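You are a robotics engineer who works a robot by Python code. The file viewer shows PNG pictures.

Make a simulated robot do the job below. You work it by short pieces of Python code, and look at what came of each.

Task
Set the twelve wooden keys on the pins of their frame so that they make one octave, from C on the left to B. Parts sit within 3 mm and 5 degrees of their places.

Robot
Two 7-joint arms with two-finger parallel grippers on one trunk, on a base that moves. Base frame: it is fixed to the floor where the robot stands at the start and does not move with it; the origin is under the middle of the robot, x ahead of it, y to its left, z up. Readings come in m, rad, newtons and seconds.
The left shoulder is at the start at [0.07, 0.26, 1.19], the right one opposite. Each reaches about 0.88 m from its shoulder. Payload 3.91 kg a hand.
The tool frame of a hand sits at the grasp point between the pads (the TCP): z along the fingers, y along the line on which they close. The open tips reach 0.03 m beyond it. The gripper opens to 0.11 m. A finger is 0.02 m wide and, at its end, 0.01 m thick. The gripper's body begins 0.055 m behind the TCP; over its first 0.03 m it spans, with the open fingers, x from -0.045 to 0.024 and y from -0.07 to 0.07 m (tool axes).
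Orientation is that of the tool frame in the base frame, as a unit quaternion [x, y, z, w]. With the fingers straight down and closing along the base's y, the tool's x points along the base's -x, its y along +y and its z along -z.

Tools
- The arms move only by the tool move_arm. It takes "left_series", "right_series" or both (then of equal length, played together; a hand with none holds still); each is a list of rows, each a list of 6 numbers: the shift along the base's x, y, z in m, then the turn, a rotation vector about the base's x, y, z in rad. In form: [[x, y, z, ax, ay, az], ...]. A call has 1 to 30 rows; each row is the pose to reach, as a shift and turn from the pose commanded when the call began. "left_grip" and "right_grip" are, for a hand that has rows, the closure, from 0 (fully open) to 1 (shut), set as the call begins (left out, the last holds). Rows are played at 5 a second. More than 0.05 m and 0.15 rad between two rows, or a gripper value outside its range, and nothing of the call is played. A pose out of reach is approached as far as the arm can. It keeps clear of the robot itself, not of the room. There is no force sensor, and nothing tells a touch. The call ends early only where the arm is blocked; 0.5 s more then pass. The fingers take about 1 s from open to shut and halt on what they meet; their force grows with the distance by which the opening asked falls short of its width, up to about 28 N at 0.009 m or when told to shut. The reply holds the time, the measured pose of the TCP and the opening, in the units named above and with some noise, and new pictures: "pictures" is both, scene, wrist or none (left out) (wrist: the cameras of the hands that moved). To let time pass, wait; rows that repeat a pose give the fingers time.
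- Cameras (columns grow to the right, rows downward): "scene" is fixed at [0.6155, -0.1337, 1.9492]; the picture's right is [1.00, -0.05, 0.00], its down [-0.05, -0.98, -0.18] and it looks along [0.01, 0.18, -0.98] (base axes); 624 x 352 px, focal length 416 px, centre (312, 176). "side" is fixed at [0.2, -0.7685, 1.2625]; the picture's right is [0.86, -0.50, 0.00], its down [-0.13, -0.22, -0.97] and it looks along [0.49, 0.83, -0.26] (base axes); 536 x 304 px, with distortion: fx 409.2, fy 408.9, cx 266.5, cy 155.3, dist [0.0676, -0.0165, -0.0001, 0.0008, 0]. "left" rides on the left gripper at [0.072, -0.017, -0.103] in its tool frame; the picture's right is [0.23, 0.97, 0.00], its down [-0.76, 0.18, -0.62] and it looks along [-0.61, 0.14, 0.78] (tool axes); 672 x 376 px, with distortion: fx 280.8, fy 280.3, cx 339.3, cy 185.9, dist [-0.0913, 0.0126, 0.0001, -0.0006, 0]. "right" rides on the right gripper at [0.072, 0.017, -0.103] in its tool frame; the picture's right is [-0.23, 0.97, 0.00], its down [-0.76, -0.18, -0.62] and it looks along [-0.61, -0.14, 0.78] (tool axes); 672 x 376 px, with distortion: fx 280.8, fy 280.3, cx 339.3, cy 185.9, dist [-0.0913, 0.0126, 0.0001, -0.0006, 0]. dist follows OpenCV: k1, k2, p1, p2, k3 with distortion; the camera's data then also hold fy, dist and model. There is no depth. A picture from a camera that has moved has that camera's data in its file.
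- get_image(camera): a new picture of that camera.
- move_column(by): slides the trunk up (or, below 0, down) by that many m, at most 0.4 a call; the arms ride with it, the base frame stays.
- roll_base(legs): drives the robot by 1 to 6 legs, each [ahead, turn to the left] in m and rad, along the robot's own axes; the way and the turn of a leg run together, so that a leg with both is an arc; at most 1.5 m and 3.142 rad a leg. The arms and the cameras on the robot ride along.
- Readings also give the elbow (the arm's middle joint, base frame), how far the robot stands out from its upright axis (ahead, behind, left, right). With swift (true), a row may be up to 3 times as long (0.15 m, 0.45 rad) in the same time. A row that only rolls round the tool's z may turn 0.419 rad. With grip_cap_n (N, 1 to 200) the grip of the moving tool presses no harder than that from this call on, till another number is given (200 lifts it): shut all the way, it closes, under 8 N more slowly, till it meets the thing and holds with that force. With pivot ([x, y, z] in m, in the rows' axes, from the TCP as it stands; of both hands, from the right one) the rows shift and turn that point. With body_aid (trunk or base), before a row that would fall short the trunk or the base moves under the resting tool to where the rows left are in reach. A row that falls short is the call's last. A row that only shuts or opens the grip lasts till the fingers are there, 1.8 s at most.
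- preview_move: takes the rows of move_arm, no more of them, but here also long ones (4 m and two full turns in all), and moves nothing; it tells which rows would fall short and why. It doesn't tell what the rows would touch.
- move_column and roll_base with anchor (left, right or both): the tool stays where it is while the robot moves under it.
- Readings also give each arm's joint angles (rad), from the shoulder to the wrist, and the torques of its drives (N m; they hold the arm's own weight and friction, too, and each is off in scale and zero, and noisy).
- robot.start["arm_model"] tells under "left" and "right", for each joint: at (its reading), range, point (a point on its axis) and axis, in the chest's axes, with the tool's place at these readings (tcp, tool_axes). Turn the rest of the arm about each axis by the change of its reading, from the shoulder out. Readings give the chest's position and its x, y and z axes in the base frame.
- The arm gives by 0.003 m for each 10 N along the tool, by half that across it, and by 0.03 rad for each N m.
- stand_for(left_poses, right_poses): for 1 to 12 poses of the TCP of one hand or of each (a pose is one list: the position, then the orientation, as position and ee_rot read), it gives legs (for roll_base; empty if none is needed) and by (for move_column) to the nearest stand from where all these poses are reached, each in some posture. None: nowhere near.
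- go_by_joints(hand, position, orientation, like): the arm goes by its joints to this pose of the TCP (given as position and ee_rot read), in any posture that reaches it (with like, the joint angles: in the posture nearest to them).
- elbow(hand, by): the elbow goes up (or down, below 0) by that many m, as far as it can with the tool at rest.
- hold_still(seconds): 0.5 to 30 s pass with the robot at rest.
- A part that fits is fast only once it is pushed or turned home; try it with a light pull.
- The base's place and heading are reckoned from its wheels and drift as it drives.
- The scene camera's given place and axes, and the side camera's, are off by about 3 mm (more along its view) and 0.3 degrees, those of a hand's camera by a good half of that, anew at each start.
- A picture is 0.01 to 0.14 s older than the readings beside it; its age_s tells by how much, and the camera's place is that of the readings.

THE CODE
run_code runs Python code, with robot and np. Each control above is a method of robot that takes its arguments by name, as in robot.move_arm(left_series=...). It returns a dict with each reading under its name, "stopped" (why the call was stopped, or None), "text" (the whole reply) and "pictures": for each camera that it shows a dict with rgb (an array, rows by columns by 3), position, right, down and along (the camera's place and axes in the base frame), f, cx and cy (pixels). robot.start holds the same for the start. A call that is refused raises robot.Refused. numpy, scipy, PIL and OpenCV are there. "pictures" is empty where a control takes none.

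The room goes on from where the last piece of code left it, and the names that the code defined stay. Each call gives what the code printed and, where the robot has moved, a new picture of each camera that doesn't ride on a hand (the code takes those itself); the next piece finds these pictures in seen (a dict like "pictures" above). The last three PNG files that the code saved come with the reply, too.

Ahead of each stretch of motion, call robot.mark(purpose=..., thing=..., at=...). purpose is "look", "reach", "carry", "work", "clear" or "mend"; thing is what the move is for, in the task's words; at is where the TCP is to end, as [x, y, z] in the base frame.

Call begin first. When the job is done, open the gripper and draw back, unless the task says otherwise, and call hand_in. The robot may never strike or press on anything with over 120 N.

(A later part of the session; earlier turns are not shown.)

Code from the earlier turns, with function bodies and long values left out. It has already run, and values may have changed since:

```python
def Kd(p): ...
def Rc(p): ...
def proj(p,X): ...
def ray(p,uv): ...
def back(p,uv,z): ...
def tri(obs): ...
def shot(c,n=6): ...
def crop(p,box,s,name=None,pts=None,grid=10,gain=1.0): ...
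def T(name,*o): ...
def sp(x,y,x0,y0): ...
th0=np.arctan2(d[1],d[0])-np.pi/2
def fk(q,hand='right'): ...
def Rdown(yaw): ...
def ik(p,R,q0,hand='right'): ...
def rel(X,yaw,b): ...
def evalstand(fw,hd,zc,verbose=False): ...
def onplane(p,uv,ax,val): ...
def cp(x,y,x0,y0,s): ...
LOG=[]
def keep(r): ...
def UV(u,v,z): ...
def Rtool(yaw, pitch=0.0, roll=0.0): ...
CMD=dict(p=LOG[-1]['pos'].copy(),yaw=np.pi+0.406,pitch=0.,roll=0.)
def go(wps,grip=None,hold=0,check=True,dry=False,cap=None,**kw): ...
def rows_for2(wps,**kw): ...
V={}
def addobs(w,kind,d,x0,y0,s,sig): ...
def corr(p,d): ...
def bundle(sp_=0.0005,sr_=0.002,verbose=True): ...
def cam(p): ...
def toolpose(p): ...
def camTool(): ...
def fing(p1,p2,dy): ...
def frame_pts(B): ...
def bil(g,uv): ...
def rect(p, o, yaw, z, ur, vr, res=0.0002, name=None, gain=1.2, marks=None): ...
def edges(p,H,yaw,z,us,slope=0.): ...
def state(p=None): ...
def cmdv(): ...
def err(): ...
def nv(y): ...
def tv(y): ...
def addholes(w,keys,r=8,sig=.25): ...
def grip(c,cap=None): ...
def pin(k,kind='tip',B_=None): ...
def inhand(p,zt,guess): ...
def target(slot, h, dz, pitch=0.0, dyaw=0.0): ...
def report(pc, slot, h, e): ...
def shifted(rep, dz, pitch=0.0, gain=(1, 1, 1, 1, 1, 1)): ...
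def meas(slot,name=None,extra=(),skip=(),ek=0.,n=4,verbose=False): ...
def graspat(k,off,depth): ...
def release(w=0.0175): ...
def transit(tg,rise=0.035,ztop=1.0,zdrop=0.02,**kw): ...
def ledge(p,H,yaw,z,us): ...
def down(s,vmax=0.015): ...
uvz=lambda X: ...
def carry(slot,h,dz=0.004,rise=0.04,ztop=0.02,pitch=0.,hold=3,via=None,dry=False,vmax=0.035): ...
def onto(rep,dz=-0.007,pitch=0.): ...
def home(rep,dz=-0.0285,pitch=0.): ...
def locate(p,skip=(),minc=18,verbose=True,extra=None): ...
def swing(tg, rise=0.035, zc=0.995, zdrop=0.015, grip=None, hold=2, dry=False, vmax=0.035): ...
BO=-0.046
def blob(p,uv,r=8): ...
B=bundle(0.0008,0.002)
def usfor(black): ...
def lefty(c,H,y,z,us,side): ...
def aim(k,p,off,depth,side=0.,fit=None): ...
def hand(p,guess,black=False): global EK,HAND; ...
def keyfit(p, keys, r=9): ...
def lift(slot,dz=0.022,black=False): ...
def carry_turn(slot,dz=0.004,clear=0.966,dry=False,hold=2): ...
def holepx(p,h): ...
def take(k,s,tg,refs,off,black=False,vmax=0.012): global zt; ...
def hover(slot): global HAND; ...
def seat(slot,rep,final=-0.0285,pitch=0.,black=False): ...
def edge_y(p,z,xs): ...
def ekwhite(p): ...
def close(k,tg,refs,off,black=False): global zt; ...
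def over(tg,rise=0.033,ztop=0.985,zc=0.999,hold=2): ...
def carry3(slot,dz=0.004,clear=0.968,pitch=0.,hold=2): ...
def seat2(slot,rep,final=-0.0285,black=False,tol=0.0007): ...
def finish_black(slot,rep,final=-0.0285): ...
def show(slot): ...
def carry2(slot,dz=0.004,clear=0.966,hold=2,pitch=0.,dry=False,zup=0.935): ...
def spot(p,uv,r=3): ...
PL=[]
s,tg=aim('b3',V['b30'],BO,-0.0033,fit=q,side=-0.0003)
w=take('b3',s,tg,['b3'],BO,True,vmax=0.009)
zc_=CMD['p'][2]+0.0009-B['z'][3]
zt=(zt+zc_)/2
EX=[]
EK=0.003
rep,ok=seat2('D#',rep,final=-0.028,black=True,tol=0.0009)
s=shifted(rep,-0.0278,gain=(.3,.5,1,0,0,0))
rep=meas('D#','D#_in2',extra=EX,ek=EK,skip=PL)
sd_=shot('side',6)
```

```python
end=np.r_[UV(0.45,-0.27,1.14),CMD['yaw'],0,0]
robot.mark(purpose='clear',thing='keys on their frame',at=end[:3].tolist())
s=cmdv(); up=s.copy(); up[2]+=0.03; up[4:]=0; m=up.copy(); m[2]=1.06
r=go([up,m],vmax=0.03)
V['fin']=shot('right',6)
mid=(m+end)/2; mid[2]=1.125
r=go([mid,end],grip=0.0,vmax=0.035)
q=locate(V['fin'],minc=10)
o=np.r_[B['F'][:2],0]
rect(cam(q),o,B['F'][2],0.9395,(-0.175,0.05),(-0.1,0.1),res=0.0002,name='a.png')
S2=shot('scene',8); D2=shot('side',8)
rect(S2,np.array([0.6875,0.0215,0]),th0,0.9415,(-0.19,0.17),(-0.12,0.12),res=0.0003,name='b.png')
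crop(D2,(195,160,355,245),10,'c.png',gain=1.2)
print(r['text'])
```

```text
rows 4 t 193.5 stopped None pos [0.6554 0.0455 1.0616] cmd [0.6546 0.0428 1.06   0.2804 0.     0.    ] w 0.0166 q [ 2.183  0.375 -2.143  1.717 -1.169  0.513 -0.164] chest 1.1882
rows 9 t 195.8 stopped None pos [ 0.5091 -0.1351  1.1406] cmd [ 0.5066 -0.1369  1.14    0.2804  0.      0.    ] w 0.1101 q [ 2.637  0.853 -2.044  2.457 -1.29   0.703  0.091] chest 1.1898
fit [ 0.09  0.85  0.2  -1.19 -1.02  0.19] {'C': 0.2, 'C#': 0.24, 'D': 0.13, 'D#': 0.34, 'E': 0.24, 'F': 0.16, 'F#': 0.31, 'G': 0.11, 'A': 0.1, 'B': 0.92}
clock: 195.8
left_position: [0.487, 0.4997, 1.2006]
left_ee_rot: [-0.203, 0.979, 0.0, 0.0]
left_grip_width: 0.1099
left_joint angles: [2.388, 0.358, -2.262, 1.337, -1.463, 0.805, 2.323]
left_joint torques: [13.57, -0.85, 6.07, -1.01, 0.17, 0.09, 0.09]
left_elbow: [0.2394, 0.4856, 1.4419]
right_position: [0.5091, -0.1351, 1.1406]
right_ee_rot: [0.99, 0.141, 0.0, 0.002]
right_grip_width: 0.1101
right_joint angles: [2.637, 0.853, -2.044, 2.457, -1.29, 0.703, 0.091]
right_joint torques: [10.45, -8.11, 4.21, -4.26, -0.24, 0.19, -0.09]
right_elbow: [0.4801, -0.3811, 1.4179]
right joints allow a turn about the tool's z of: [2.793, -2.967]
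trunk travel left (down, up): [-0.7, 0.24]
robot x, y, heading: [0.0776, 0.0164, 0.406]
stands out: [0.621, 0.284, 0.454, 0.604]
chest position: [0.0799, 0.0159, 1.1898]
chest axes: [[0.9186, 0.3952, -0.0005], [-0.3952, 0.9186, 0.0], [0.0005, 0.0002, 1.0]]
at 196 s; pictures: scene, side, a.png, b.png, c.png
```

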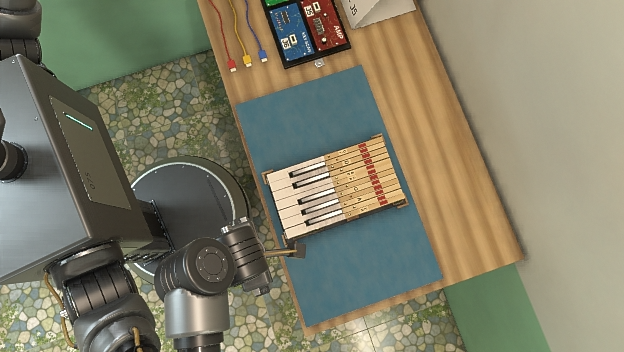

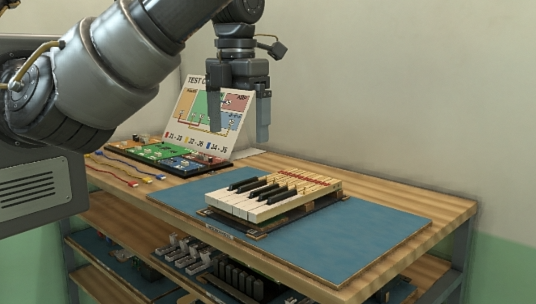

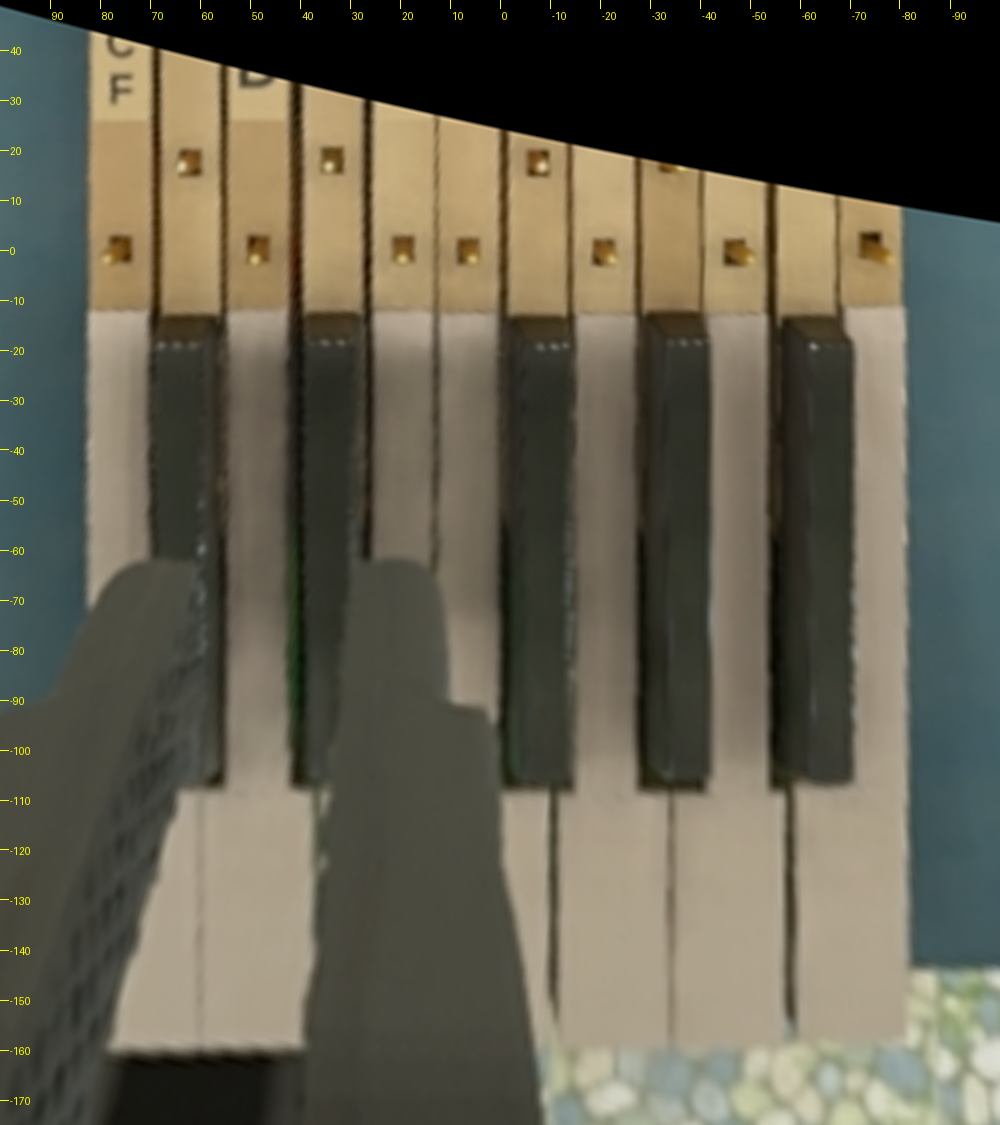

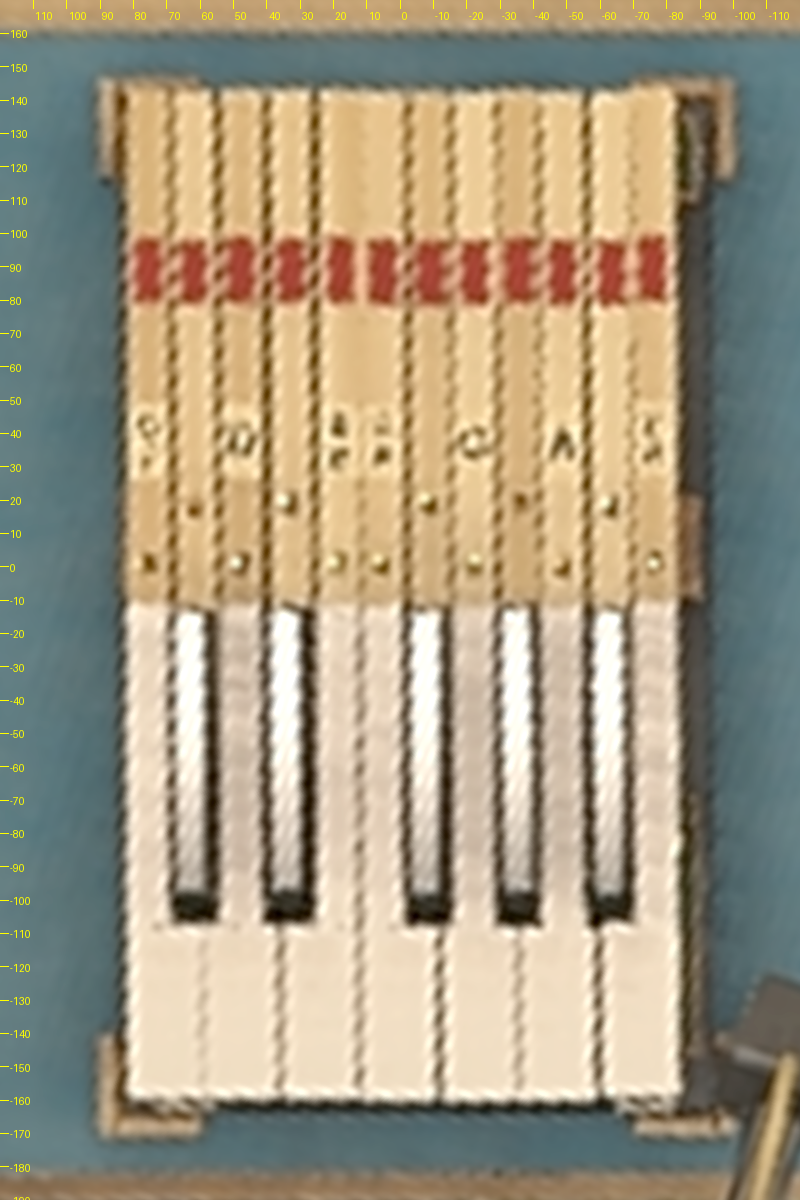

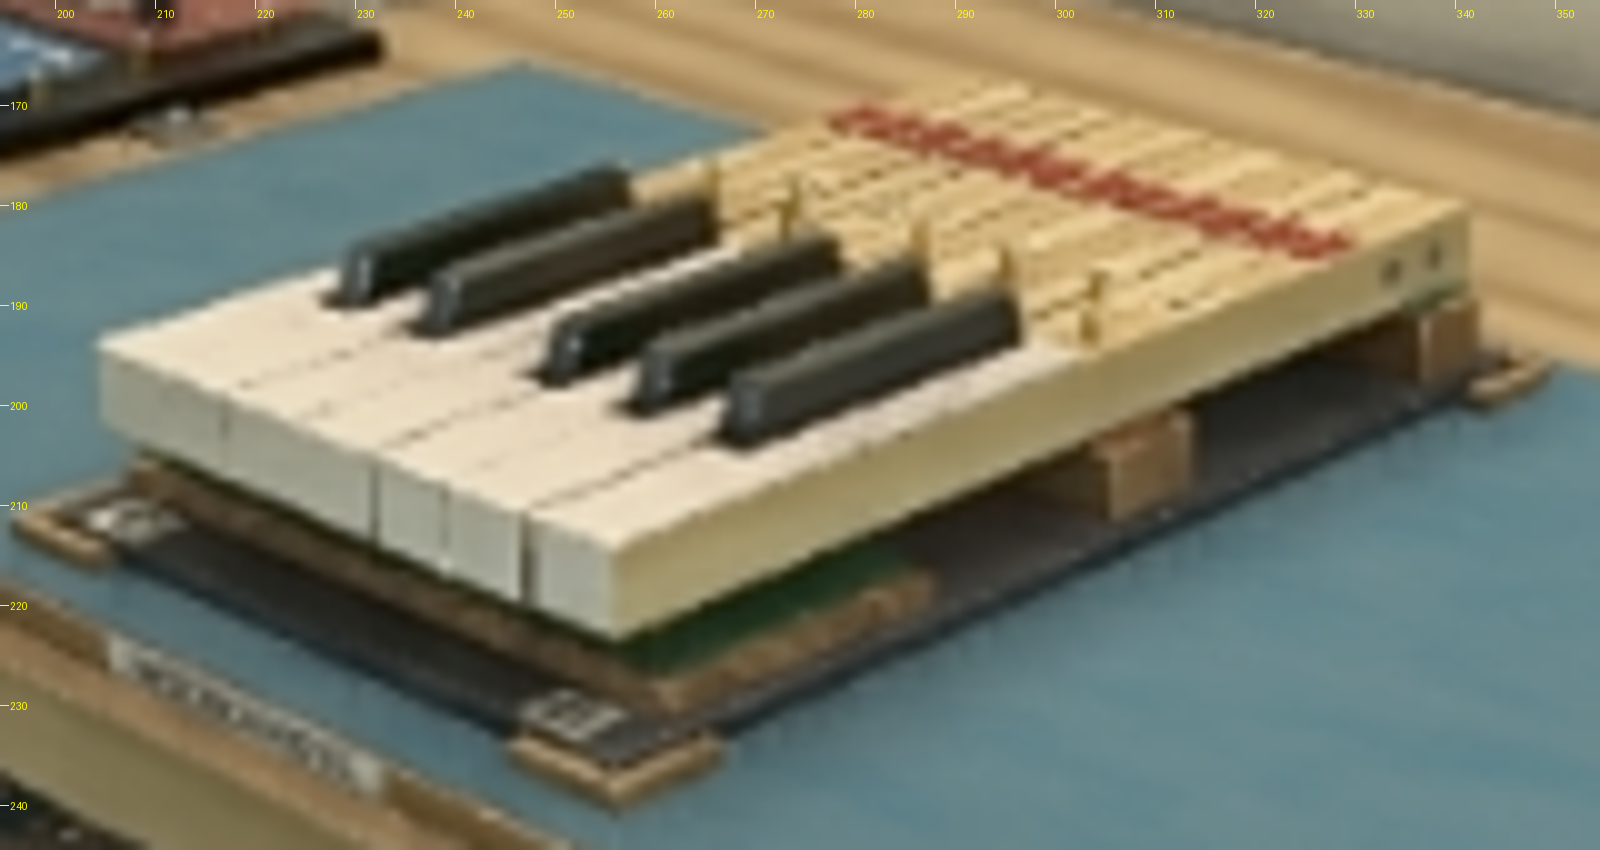

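Request:
hand_in()

```text
Handed in.
```

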